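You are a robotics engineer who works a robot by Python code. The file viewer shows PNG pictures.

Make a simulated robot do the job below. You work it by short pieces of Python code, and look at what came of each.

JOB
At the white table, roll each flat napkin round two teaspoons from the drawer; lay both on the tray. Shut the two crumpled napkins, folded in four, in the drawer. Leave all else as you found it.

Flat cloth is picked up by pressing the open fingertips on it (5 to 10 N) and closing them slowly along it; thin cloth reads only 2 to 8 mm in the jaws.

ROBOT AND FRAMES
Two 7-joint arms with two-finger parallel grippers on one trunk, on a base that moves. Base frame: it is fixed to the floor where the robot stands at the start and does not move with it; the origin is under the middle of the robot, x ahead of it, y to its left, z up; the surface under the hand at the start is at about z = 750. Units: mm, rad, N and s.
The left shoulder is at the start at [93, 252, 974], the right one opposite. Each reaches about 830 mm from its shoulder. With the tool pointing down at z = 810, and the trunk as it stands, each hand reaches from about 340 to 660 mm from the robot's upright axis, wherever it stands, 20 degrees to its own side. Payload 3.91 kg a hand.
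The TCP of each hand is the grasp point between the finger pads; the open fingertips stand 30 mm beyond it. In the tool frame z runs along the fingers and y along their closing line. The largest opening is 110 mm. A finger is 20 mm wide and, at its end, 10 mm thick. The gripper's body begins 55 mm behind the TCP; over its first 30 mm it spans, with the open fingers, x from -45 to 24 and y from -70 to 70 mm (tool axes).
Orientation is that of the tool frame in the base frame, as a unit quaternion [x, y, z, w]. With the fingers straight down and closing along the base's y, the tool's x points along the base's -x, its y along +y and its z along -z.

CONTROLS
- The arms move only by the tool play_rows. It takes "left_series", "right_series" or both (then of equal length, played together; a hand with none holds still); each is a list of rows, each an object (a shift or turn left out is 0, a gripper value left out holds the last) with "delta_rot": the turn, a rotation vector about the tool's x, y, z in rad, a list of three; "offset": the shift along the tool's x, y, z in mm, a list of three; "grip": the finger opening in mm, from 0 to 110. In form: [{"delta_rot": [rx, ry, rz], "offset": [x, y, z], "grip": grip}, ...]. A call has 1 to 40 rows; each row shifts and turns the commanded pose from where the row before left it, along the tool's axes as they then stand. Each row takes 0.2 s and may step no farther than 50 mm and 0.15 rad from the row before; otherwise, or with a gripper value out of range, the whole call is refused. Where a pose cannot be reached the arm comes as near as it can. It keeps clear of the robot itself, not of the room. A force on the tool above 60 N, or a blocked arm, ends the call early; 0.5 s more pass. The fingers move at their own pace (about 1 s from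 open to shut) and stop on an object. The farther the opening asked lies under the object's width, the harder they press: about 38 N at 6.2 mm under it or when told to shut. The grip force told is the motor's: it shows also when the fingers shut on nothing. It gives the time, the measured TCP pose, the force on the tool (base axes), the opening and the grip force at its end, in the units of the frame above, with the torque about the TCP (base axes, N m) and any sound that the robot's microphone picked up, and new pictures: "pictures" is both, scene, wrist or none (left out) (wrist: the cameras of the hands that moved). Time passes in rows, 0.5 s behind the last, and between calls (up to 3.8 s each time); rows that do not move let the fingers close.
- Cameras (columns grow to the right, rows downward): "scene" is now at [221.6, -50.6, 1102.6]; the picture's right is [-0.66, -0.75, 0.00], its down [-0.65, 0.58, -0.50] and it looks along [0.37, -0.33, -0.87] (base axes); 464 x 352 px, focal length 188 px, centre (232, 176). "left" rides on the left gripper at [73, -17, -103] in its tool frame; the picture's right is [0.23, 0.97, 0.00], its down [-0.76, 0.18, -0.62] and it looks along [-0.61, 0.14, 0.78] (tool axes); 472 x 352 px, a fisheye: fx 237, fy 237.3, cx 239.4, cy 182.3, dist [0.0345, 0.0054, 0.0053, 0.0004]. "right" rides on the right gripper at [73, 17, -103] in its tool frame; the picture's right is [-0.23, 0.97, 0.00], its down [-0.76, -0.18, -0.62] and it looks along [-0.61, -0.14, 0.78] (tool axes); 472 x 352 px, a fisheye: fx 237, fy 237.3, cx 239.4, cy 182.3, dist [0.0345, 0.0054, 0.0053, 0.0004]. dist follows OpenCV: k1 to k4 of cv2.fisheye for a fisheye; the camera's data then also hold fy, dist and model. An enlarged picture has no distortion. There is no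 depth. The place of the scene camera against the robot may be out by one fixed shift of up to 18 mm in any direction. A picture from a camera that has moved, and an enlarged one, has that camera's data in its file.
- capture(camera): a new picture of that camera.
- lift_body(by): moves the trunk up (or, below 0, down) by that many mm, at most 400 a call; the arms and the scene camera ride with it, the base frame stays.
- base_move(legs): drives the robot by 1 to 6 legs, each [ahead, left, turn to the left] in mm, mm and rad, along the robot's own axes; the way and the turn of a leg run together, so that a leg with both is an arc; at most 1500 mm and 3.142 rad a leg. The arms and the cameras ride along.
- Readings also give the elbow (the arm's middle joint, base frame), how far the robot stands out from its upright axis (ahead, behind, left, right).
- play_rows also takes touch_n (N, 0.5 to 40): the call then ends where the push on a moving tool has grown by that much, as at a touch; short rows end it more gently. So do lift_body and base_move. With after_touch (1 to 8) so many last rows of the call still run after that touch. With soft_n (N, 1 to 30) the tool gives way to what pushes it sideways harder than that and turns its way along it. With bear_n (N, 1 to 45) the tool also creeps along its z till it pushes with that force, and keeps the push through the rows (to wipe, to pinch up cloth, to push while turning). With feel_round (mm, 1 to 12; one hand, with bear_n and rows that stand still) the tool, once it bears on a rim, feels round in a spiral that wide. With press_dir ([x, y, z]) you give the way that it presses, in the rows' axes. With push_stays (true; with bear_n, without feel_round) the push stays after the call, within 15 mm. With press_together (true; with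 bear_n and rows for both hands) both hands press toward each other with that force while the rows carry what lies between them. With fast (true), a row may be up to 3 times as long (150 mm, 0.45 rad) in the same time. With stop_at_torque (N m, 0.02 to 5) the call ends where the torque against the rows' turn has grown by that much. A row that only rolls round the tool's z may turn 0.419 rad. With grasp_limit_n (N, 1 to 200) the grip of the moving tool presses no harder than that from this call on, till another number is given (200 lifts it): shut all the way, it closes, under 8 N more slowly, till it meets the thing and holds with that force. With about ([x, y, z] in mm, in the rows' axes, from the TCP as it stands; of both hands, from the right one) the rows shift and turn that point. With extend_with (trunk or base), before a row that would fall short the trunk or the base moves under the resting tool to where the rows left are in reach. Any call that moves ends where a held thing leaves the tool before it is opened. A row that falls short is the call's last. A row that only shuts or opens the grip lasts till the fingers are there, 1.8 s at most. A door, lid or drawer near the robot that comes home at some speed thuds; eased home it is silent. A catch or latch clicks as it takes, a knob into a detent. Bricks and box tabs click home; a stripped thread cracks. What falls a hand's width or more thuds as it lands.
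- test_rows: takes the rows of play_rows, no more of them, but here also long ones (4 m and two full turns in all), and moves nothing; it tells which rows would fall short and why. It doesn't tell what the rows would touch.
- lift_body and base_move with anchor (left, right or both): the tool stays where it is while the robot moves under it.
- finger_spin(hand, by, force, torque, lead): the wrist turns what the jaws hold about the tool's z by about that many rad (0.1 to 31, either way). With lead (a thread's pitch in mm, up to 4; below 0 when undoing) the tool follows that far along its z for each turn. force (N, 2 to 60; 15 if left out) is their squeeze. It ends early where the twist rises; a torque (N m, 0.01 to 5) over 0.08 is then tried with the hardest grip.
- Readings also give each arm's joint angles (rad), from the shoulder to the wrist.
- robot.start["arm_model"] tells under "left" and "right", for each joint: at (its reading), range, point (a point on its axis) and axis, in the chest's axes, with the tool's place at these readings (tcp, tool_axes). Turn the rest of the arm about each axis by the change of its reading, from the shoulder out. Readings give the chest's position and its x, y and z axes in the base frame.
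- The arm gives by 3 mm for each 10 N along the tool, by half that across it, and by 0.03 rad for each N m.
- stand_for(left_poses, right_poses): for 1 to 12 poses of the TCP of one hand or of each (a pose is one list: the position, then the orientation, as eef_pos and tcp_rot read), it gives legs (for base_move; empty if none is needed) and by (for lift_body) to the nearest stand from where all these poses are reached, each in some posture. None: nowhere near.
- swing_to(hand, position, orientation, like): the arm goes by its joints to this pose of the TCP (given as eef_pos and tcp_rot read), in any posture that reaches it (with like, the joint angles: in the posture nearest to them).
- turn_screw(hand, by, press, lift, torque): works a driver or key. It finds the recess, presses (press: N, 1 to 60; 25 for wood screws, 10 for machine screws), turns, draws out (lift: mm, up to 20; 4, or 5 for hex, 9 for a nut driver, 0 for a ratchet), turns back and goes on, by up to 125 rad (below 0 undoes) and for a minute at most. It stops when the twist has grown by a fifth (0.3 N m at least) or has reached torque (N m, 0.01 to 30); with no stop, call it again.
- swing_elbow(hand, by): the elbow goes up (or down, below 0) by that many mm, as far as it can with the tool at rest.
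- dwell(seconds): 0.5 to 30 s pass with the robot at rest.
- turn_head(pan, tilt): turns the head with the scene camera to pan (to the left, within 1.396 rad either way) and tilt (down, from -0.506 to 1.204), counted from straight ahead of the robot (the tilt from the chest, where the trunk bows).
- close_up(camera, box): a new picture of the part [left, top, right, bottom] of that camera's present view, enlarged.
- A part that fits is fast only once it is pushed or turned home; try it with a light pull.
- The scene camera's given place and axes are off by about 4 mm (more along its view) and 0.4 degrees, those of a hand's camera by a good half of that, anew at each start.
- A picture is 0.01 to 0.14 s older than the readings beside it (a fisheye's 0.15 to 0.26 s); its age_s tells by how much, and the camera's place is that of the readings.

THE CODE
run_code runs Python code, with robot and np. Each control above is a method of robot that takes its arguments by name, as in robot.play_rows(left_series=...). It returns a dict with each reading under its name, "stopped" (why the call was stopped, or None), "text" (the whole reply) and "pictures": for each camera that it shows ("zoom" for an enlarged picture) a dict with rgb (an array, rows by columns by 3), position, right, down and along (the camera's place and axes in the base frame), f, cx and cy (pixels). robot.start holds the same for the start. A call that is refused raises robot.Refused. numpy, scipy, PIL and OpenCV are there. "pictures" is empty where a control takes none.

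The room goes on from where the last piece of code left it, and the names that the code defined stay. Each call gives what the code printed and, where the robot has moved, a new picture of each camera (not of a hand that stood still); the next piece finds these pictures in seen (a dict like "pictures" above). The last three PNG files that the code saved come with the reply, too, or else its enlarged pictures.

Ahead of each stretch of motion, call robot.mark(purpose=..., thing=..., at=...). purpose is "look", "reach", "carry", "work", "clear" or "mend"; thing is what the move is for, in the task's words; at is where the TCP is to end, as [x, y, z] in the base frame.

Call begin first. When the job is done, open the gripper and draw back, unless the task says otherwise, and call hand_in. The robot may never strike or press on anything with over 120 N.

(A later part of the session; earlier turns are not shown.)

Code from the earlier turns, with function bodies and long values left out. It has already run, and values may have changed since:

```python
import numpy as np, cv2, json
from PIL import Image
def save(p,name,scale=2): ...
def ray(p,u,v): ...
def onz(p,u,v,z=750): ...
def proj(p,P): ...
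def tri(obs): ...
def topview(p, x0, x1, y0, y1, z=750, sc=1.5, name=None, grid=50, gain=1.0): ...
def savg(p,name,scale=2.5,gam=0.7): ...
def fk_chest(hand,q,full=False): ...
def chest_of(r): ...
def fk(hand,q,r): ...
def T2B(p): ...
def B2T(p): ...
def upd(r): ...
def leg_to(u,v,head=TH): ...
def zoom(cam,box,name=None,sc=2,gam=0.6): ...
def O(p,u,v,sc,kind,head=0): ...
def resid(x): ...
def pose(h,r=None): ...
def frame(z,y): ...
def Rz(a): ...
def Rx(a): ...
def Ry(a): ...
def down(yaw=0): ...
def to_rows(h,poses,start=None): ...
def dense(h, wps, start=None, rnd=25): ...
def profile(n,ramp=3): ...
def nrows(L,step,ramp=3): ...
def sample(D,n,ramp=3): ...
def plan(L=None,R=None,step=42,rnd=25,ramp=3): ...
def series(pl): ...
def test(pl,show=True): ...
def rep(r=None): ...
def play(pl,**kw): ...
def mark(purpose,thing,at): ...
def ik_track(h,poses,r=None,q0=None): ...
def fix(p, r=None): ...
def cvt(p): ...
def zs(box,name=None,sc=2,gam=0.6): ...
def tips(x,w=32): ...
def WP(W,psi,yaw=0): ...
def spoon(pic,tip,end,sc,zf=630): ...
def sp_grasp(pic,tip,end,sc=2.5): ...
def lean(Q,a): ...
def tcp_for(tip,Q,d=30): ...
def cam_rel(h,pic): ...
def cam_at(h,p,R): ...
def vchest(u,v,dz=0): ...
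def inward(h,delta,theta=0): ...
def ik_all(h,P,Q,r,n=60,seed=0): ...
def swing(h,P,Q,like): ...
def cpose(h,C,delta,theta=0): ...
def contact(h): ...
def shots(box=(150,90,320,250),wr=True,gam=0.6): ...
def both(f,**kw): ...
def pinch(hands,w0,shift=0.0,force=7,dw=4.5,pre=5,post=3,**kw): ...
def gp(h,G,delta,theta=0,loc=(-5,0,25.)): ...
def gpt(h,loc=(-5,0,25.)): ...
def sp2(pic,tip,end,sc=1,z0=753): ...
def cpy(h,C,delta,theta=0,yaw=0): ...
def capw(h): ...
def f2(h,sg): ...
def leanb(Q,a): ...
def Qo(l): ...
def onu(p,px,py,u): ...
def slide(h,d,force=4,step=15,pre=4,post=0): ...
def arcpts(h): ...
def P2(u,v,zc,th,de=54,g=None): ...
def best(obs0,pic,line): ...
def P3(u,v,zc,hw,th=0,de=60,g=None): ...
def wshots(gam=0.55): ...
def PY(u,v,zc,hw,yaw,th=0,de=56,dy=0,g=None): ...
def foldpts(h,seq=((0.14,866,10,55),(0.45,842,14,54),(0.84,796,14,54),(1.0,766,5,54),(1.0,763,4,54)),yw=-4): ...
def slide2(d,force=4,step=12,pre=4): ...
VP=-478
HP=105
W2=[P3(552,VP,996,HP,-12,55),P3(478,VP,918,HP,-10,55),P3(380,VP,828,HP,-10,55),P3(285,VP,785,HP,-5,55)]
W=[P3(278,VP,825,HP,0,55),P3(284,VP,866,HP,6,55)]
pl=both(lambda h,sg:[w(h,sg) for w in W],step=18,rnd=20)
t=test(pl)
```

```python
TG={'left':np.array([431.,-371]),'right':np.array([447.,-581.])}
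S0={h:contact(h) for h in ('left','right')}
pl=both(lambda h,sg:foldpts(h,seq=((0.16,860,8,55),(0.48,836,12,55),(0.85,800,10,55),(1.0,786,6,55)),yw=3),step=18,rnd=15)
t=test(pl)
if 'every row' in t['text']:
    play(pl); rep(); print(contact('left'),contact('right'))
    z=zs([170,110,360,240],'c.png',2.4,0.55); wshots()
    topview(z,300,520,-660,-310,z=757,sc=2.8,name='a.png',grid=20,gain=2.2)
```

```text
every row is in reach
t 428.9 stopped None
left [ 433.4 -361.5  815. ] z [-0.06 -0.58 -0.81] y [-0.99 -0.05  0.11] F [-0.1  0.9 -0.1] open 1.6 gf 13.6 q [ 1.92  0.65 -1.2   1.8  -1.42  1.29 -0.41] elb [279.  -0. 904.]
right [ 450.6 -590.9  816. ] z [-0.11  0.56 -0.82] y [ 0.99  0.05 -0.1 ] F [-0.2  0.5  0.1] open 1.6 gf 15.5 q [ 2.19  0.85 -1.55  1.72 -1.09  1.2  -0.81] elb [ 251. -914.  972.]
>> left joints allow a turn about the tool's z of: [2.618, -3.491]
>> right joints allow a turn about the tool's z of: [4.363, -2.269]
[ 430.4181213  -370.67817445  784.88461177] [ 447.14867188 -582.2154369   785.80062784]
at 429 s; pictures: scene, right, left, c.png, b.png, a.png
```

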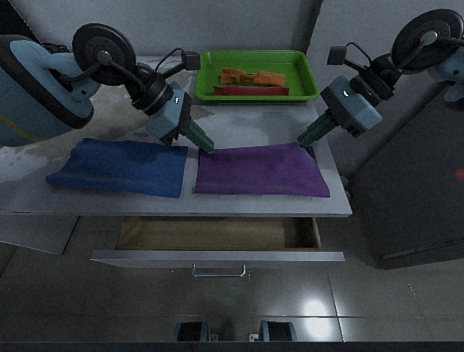

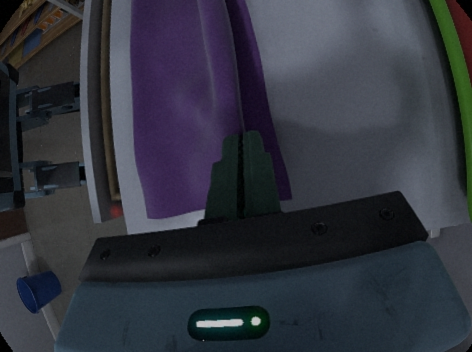

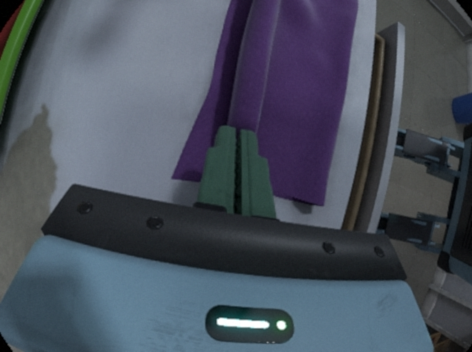

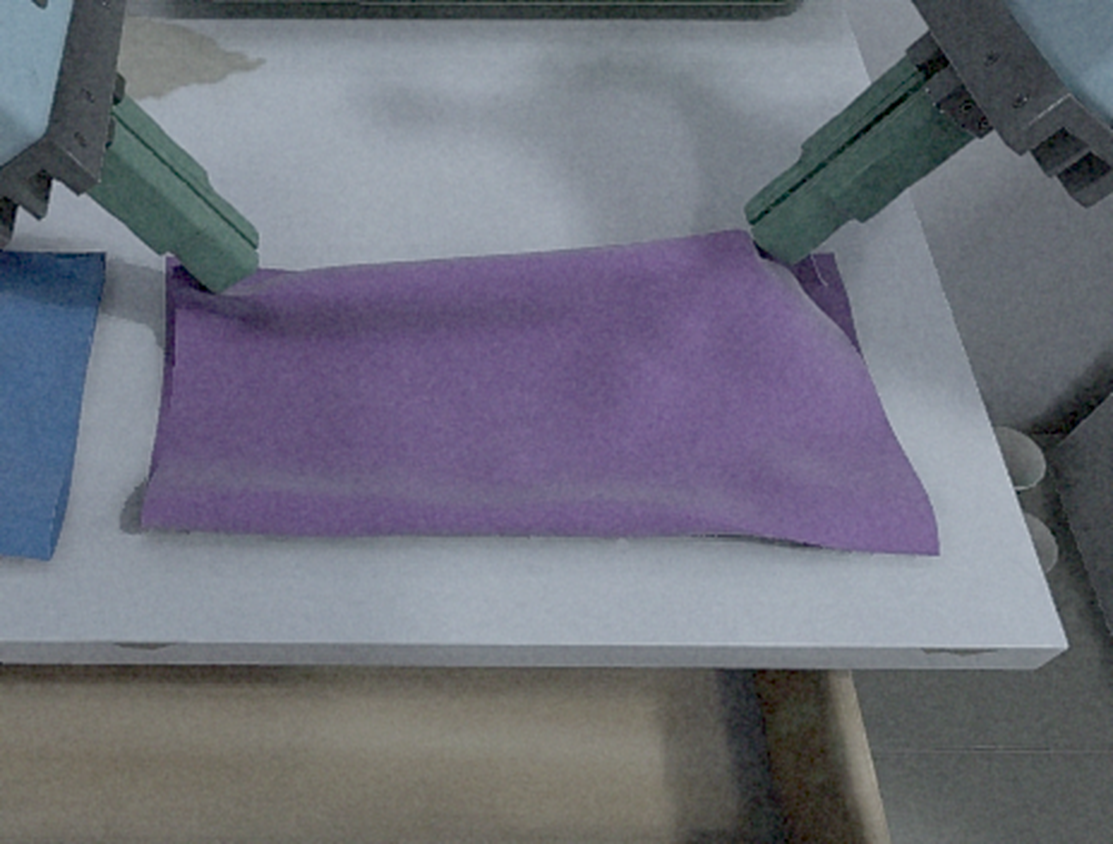

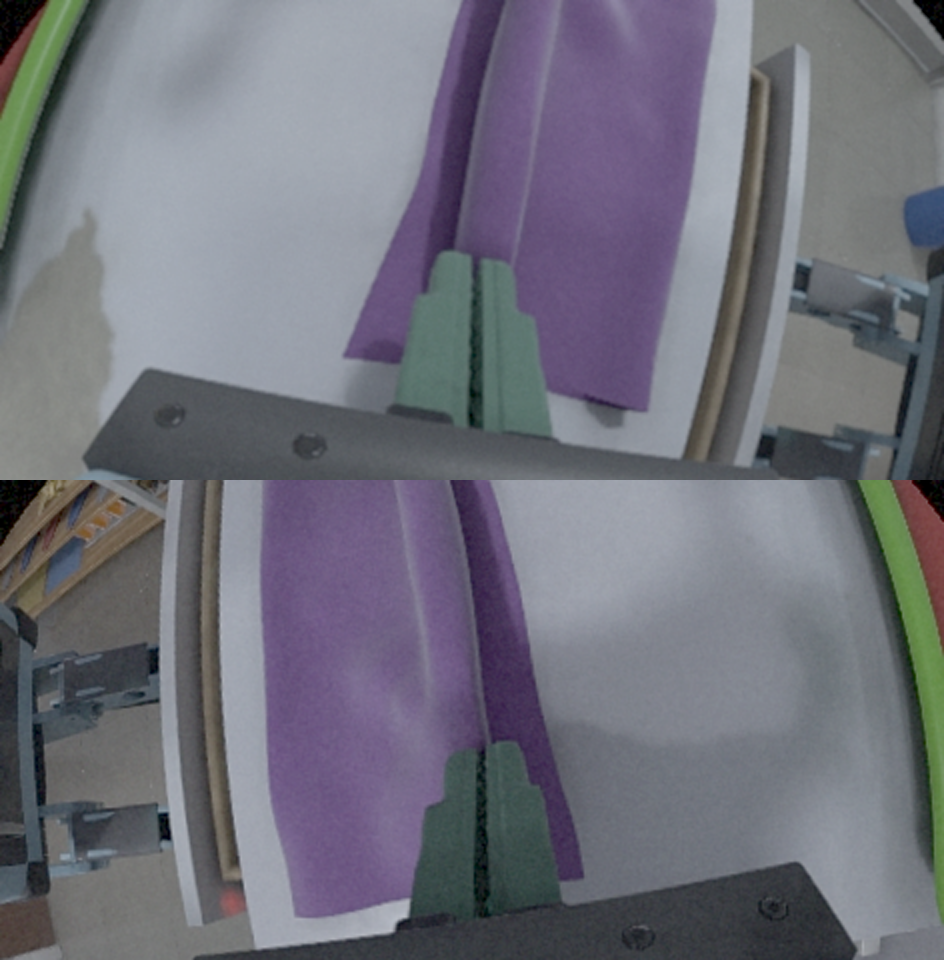

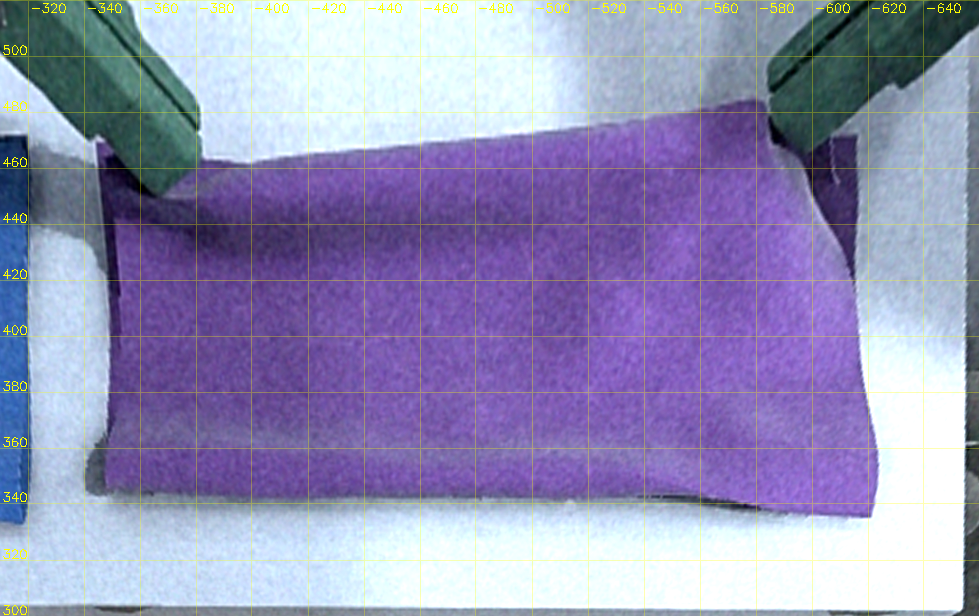

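```python
zl=cvt(zoom('left',[180,0,320,140],'a.png',2,0.45)); zr=cvt(zoom('right',[170,0,310,140],'b.png',2,0.38)); z7=zs([280,130,335,175],'c.png',2,0.4)
```

```text
at 429 s; pictures: a.png, b.png, c.png
```

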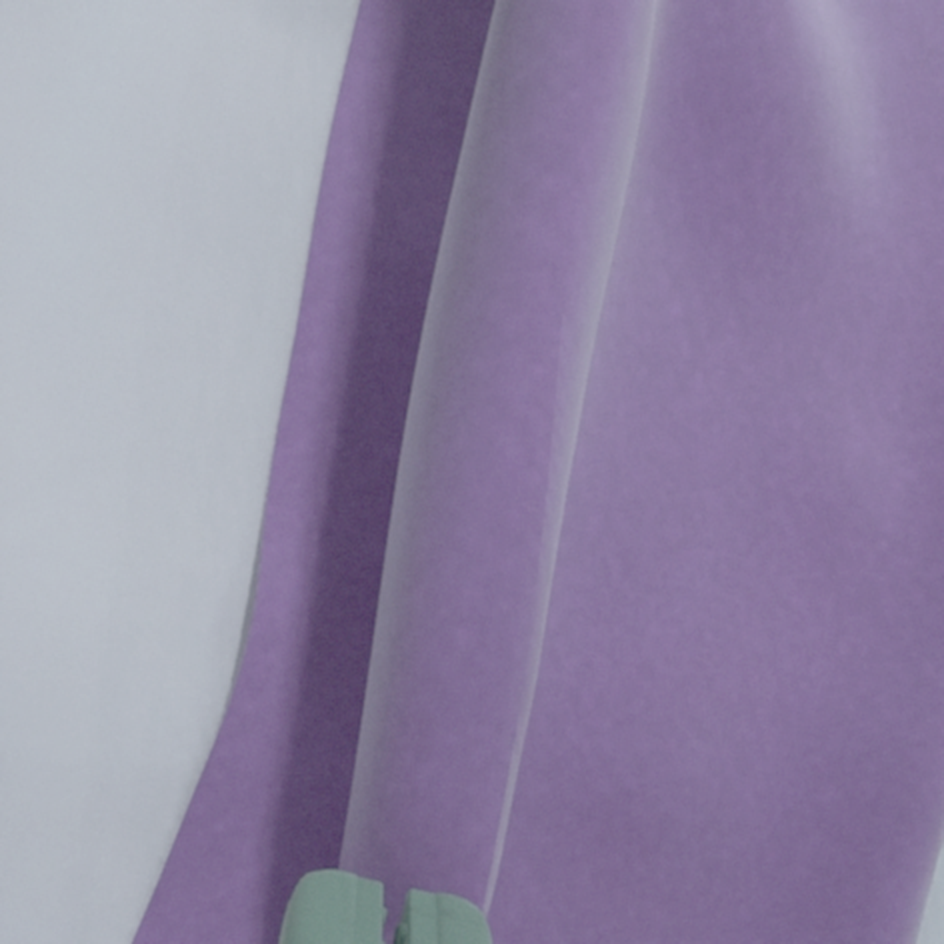

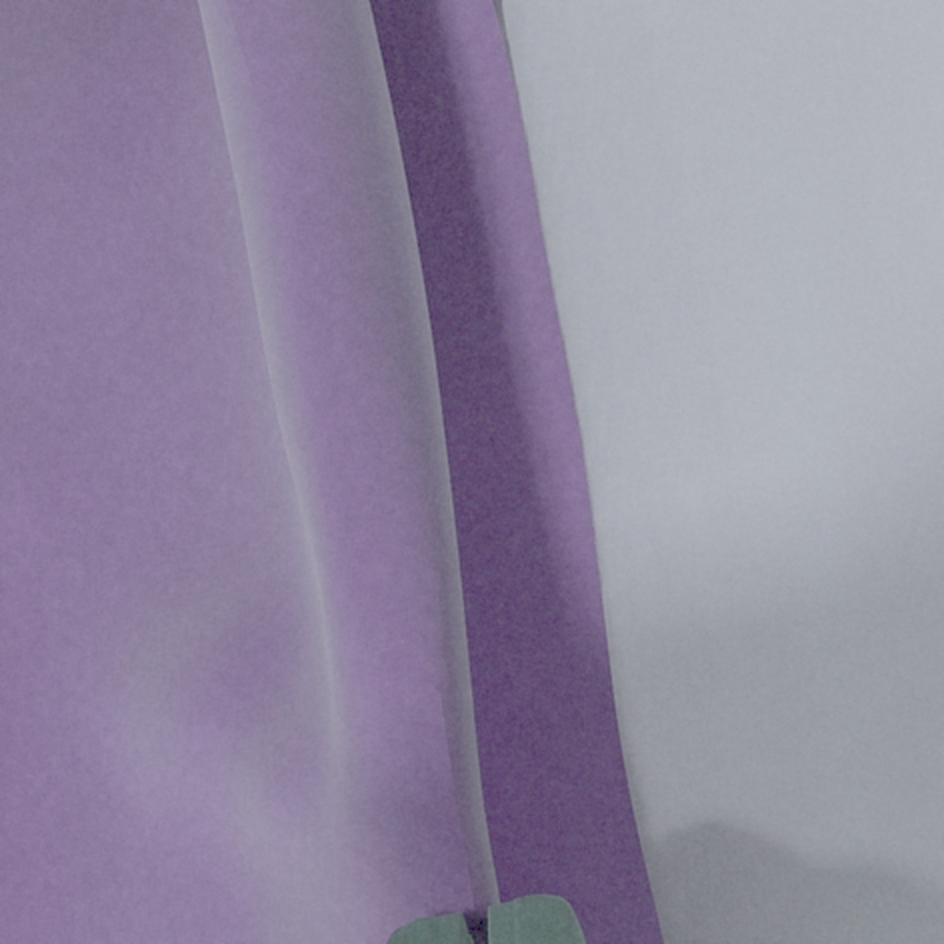

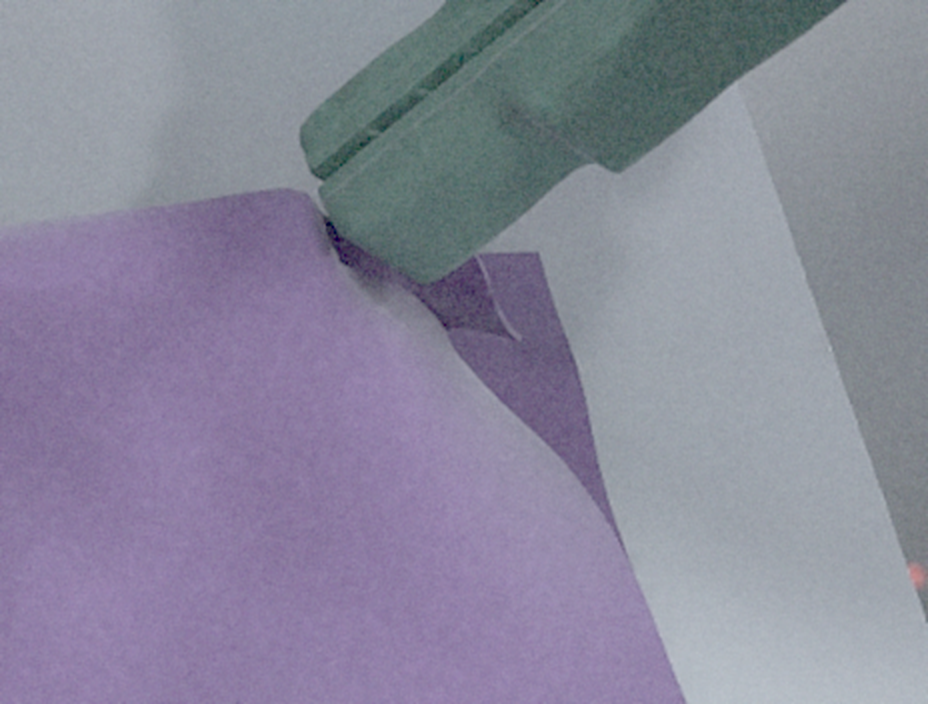

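```python
rep()
print(contact('left') if True else None)
```

```text
t 428.9 stopped None
left [ 433.4 -361.5  815. ] z [-0.06 -0.58 -0.81] y [-0.99 -0.05  0.11] F [-0.1  0.9 -0.1] open 1.6 gf 13.6 q [ 1.92  0.65 -1.2   1.8  -1.42  1.29 -0.41] elb [279.  -0. 904.]
right [ 450.6 -590.9  816. ] z [-0.11  0.56 -0.82] y [ 0.99  0.05 -0.1 ] F [-0.2  0.5  0.1] open 1.6 gf 15.5 q [ 2.19  0.85 -1.55  1.72 -1.09  1.2  -0.81] elb [ 251. -914.  972.]
>> left joints allow a turn about the tool's z of: [2.618, -3.491]
>> right joints allow a turn about the tool's z of: [4.363, -2.269]
[ 430.4181213  -370.67817445  784.88461177]
at 429 s; pictures: none, as the robot has not moved
```

```python
z=shots(box=(130,100,340,260))
wshots()
```

```text
at 429 s; pictures: a.png, b.png
```

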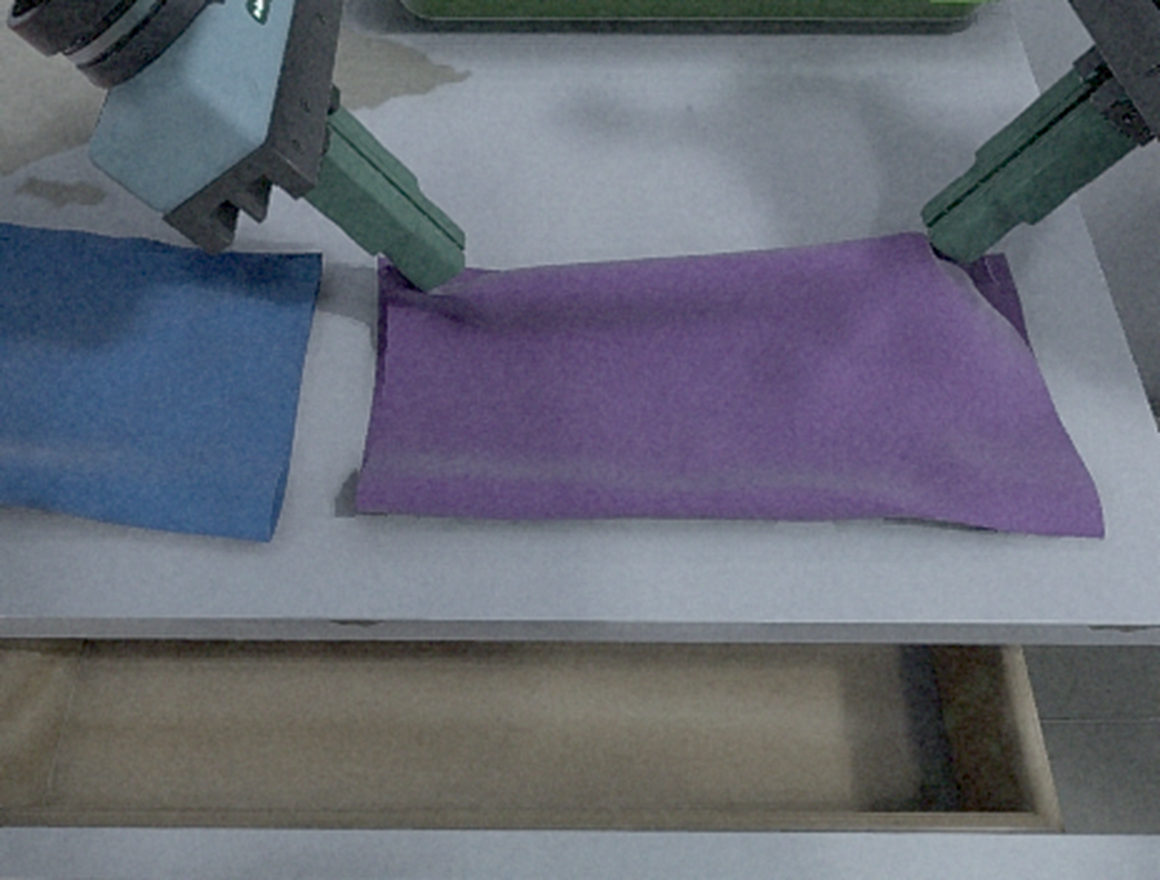

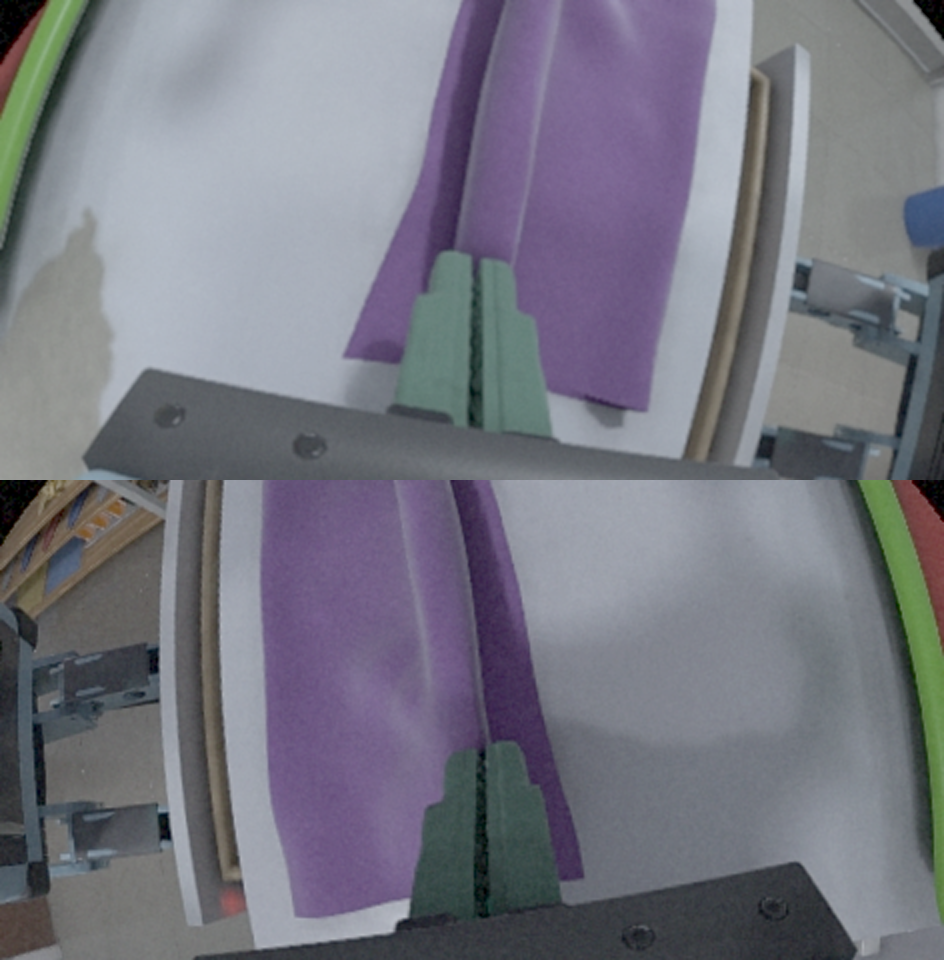

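```python
yw=np.radians(3)
def WP(cl,cr,th,g=None):
    return lambda h,sg:(*cpy(h,cl if h=='left' else cr,55,th,yw),g)
W=[WP((440,-371,792),(455,-583,793),-4),WP((454,-371,789),(466,-584,789),-14),WP((449,-371,776),(460,-584,776),-14),WP((438,-371,765),(448,-584,765),-10)]
pl=both(lambda h,sg:[w(h,sg) for w in W],step=8,rnd=6,ramp=2)
print(test(pl)['text'][:200], len(pl['left']))
mark('work','purple napkin: lay the top hem on the lower hem',(441,-362,795))
r=play(pl); rep()
z=shots(box=(130,100,340,260)); wshots()
```

```text
every row is in reach
every row is in reach 22
t 433.7 stopped None
left [ 431.9 -361.9  794.9] z [ 0.18 -0.56 -0.81] y [-0.98 -0.06 -0.18] F [0.1 0.6 0.5] open 1.6 gf 13.9 q [ 1.88  0.72 -1.25  1.99 -1.73  1.12 -0.36] elb [265.  18. 898.]
right [ 443.8 -593.9  795. ] z [ 0.11  0.58 -0.8 ] y [0.98 0.05 0.17] F [-0.1  0.2  0.3] open 1.6 gf 15.9 q [ 2.16  0.97 -1.59  1.92 -1.32  0.95 -0.81] elb [ 223. -939.  964.]
>> left joints allow a turn about the tool's z of: [2.618, -3.316]
>> right joints allow a turn about the tool's z of: [4.363, -2.094]
at 434 s; pictures: scene, right, left, a.png, b.png
```

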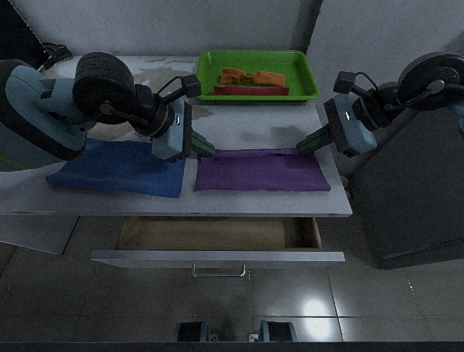

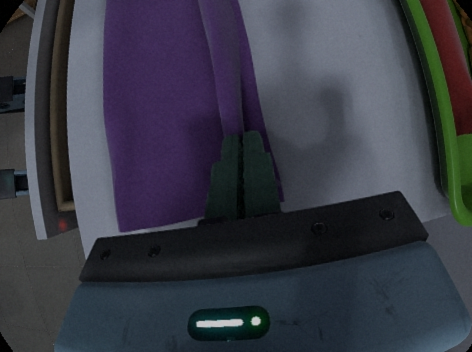

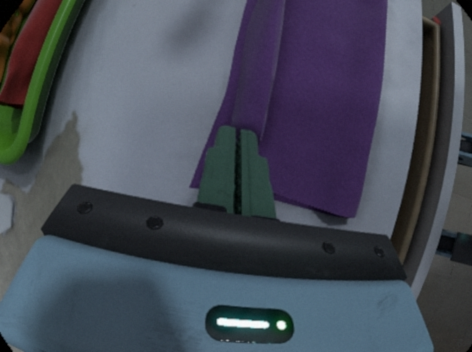

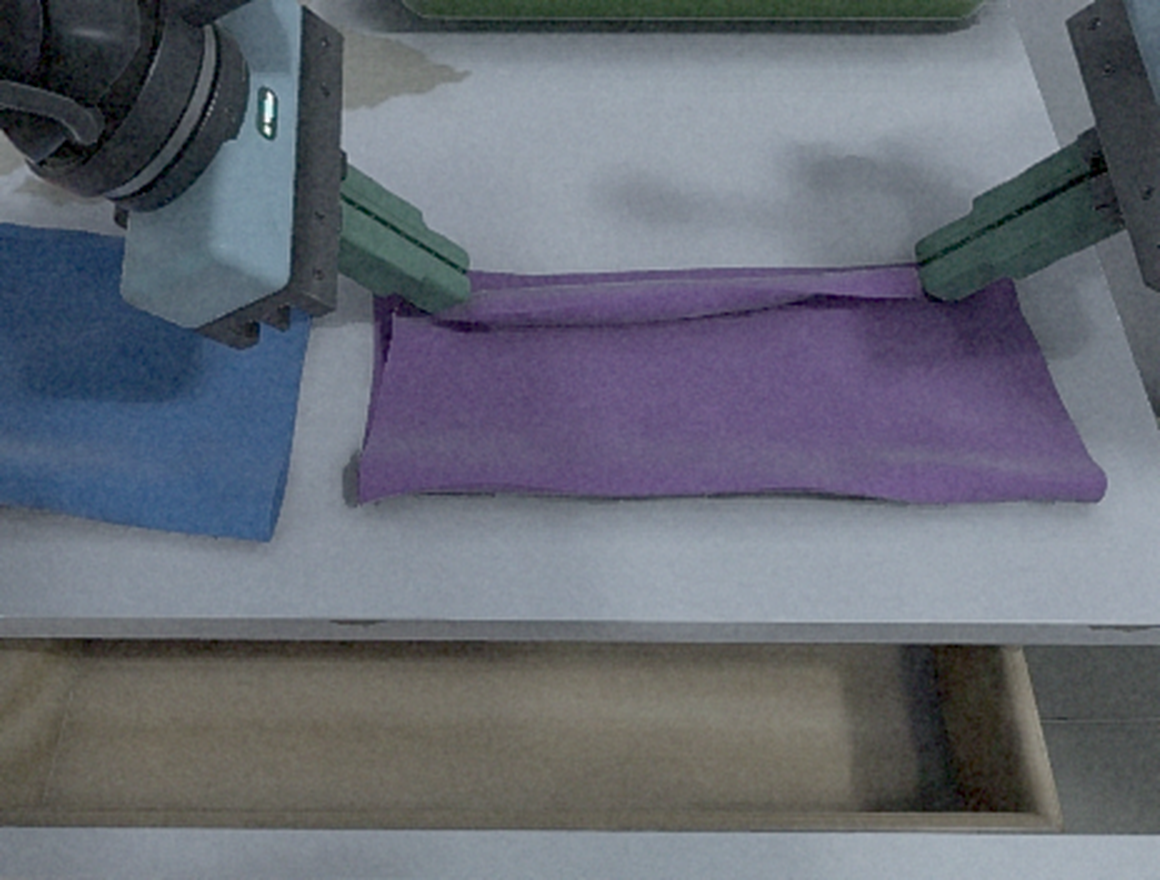

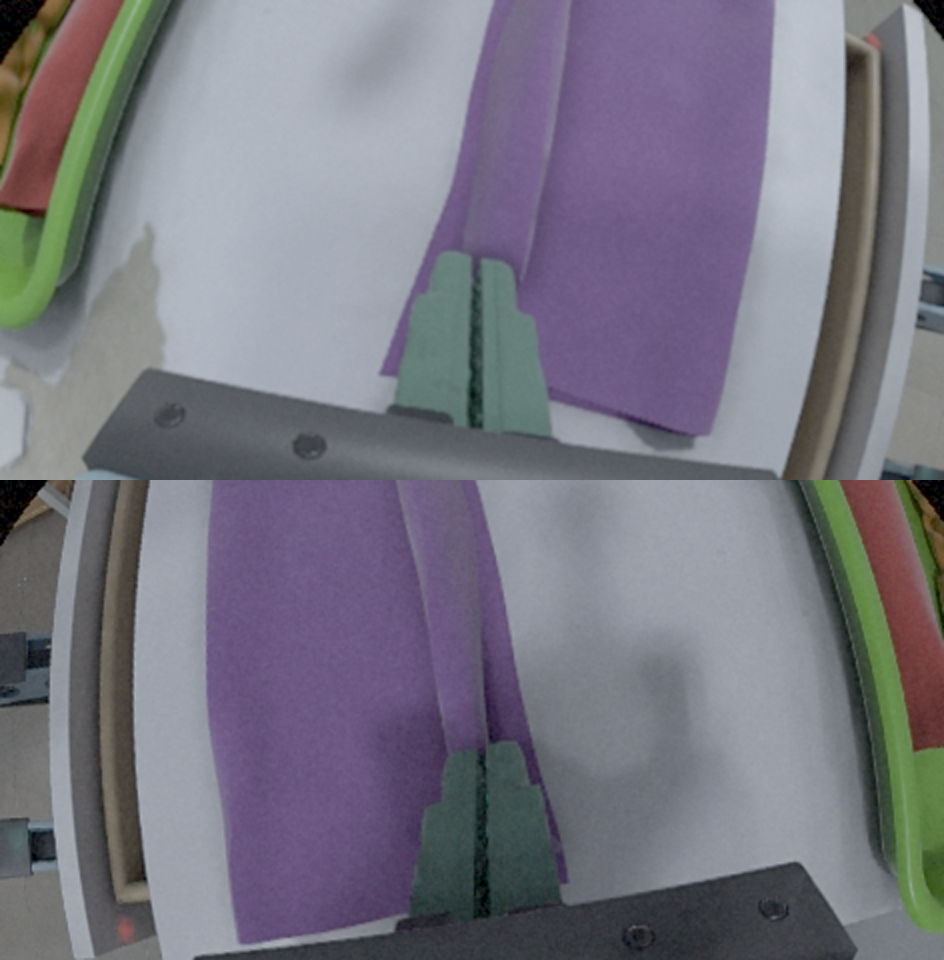

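```python
zoom('left',[170,0,330,200],'a.png',1.3,0.55); zoom('right',[160,0,320,200],'b.png',1.3,0.55)
z=zs([190,135,260,185],'c.png',1.5,0.55)
```

```text
at 434 s; pictures: a.png, b.png, c.png
```

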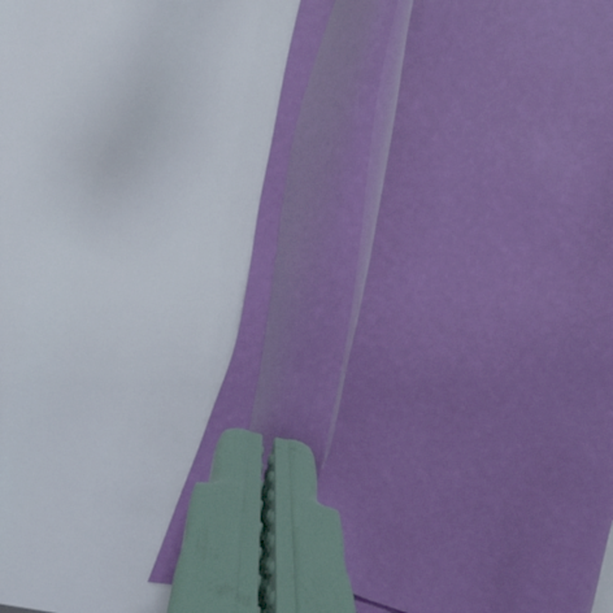

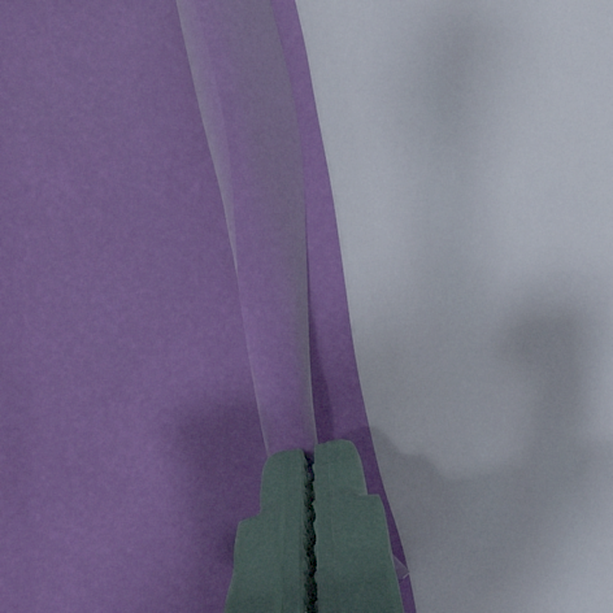

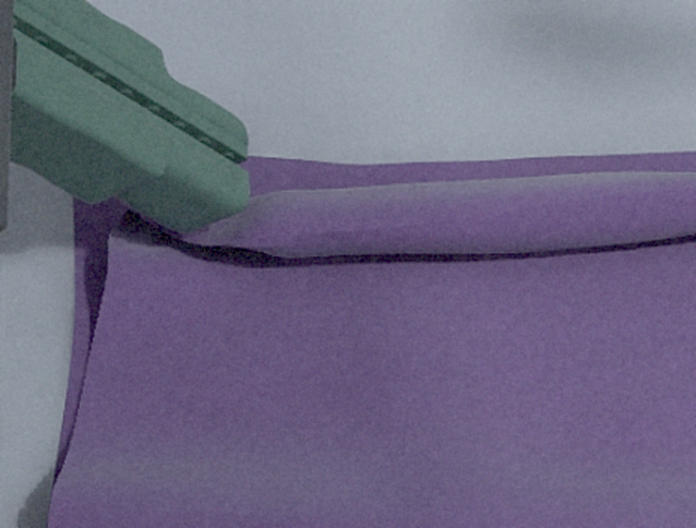

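```python
def WU(u,z,th,du=10,g=None,vl=-371,vr=-584): return WP((u,vl,z),(u+du,vr,z),th,g)
W=[WU(415,805,-8),WU(345,868,-5),WU(343,843,-10),WU(396,792,-20)]
pl=both(lambda h,sg:[w(h,sg) for w in W],step=16,rnd=10,ramp=2)
print(test(pl)['text'][:200], len(pl['left']))
mark('mend','purple napkin: re-lay the top half',(392,-362,822))
r=play(pl); rep()
z=shots(box=(130,100,340,260)); wshots()
```

```text
every row is in reach
every row is in reach 17
t 437.5 stopped None
left [ 385.4 -362.9  820.4] z [ 0.31 -0.56 -0.77] y [-0.94 -0.05 -0.34] F [-0.1  0.4  0.1] open 1.6 gf 13.6 q [ 1.92  0.79 -1.27  2.26 -1.94  1.12 -0.18] elb [252.  37. 910.]
right [ 395.1 -593.1  820.2] z [ 0.25  0.59 -0.77] y [0.94 0.05 0.35] F [-0.2 -0.1  0. ] open 1.6 gf 16.0 q [ 2.2   1.11 -1.59  2.22 -1.56  0.86 -0.64] elb [ 186. -967.  974.]
>> left joints allow a turn about the tool's z of: [2.967, -3.665]
>> right joints allow a turn about the tool's z of: [3.665, -2.269]
at 437 s; pictures: scene, right, left, a.png, b.png
```

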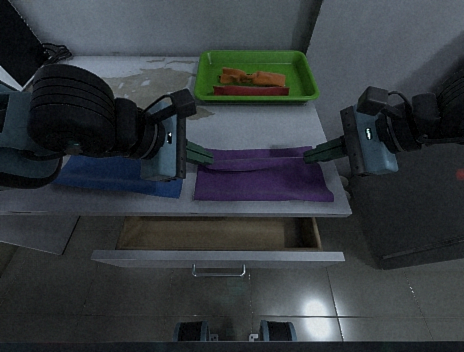

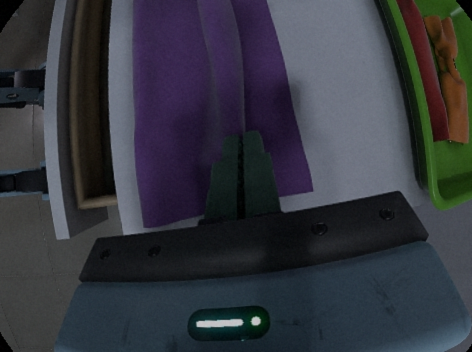

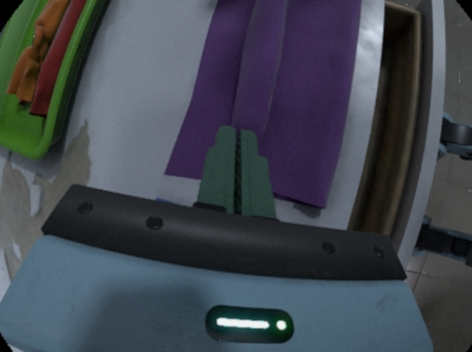

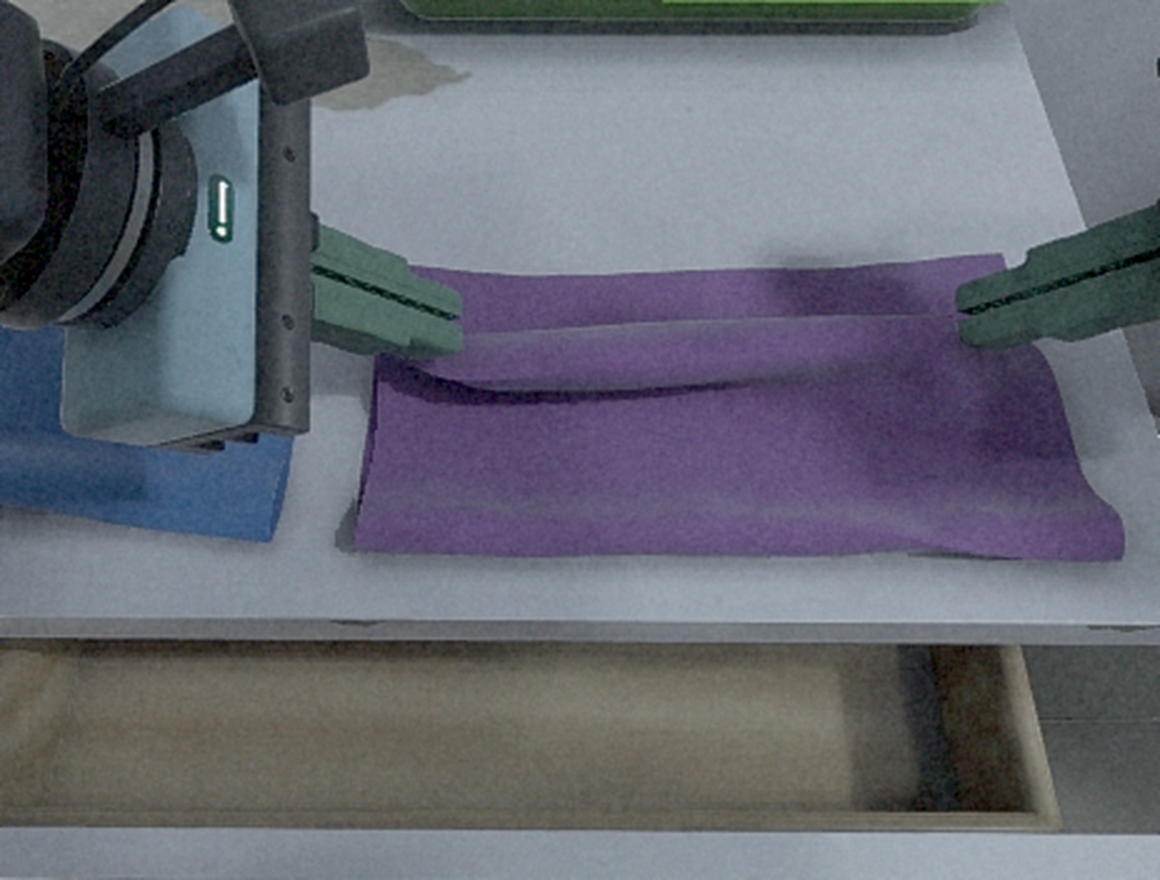

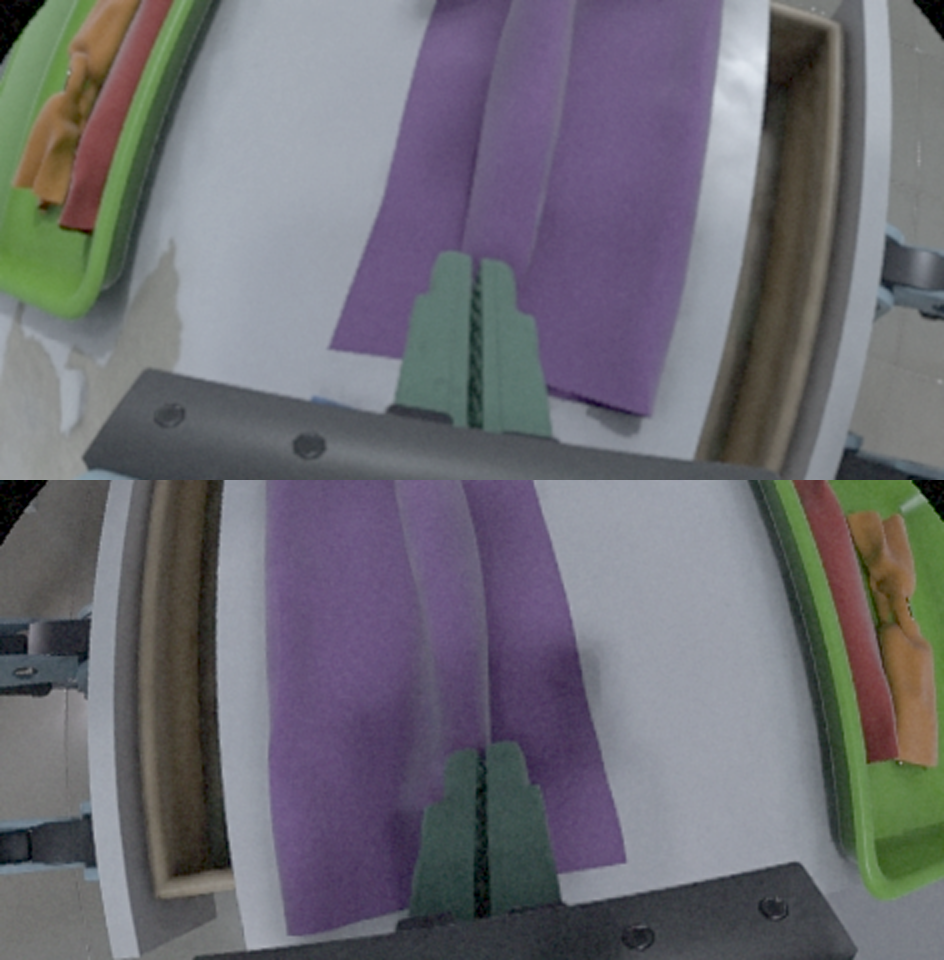

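```python
W=[WU(394,783,-18),WU(380,772,-14),WU(364,768,-10)]
pl=both(lambda h,sg:[w(h,sg) for w in W],step=9,rnd=8,ramp=2)
print(test(pl)['text'][:200], len(pl['left']))
mark('mend','purple napkin: lay the lip out flat',(358,-362,798))
r=play(pl); rep()
z=shots(box=(130,100,340,260)); wshots()
```

```text
every row is in reach
every row is in reach 9
t 439.7 stopped None
left [ 358.3 -362.2  798. ] z [ 0.18 -0.57 -0.81] y [-0.98 -0.05 -0.18] F [0.6 0.8 0.4] open 1.6 gf 13.8 q [ 1.87  0.8  -1.27  2.26 -1.82  1.13 -0.15] elb [247.  39. 899.]
right [ 369.4 -592.7  797.7] z [ 0.11  0.58 -0.81] y [0.98 0.05 0.17] F [-0.1  0.3  0. ] open 1.6 gf 15.7 q [ 2.16  1.1  -1.6   2.21 -1.44  0.92 -0.63] elb [ 187. -966.  967.]
>> left joints allow a turn about the tool's z of: [2.793, -3.491]
>> right joints allow a turn about the tool's z of: [3.665, -2.269]
at 440 s; pictures: scene, right, left, a.png, b.png
```

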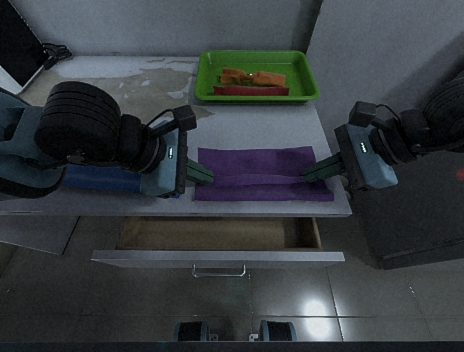

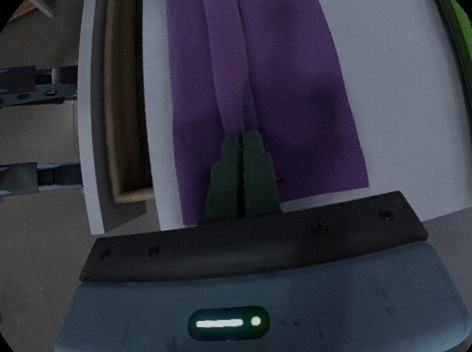

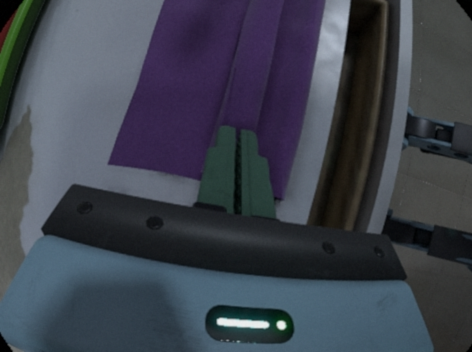

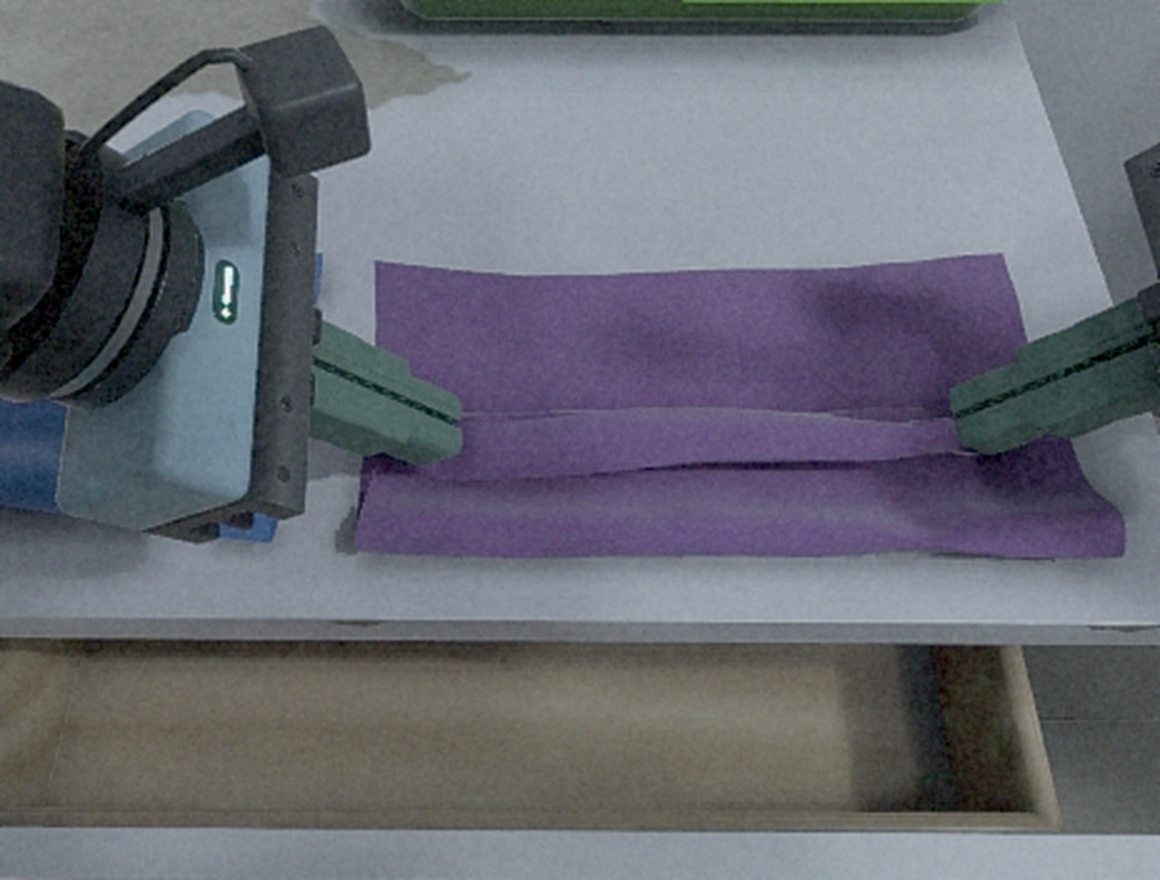

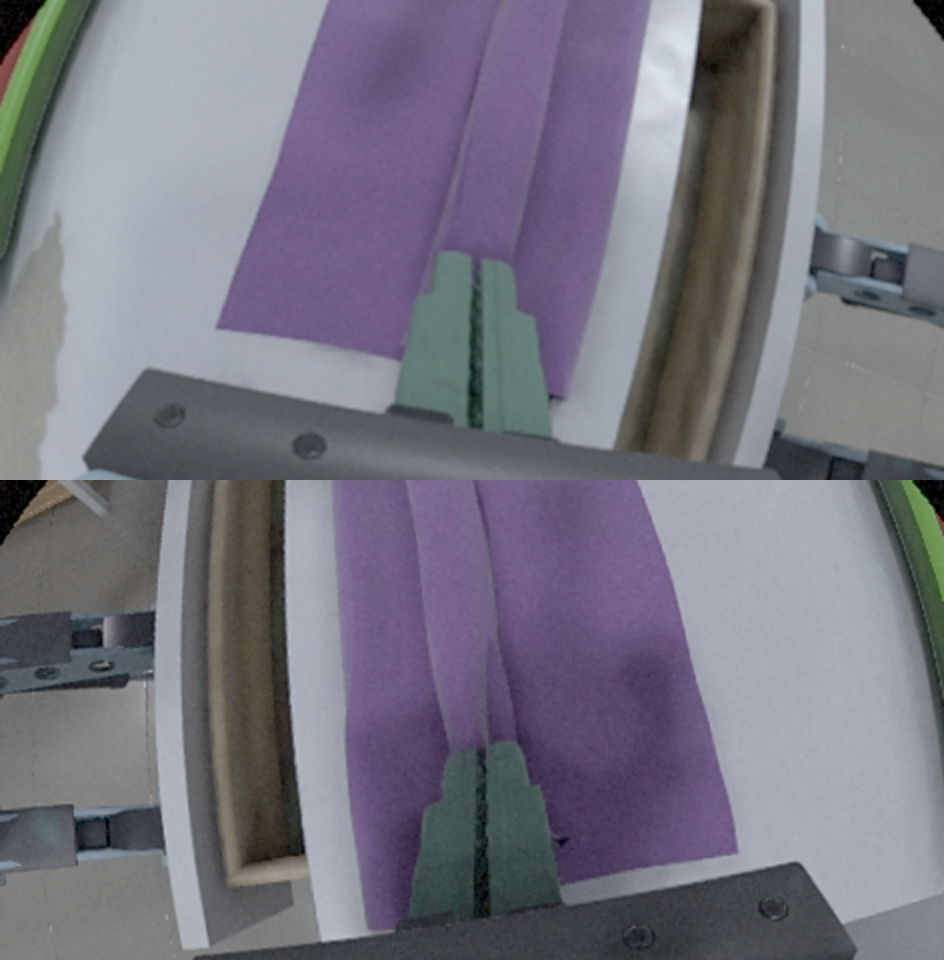

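```python
zoom('left',[180,10,310,170],'a.png',1.5,0.5); zoom('right',[180,20,320,210],'b.png',1.5,0.5)
z=zs([195,160,335,205],'c.png',2.5,0.5)
```

```text
at 440 s; pictures: a.png, b.png, c.png
```

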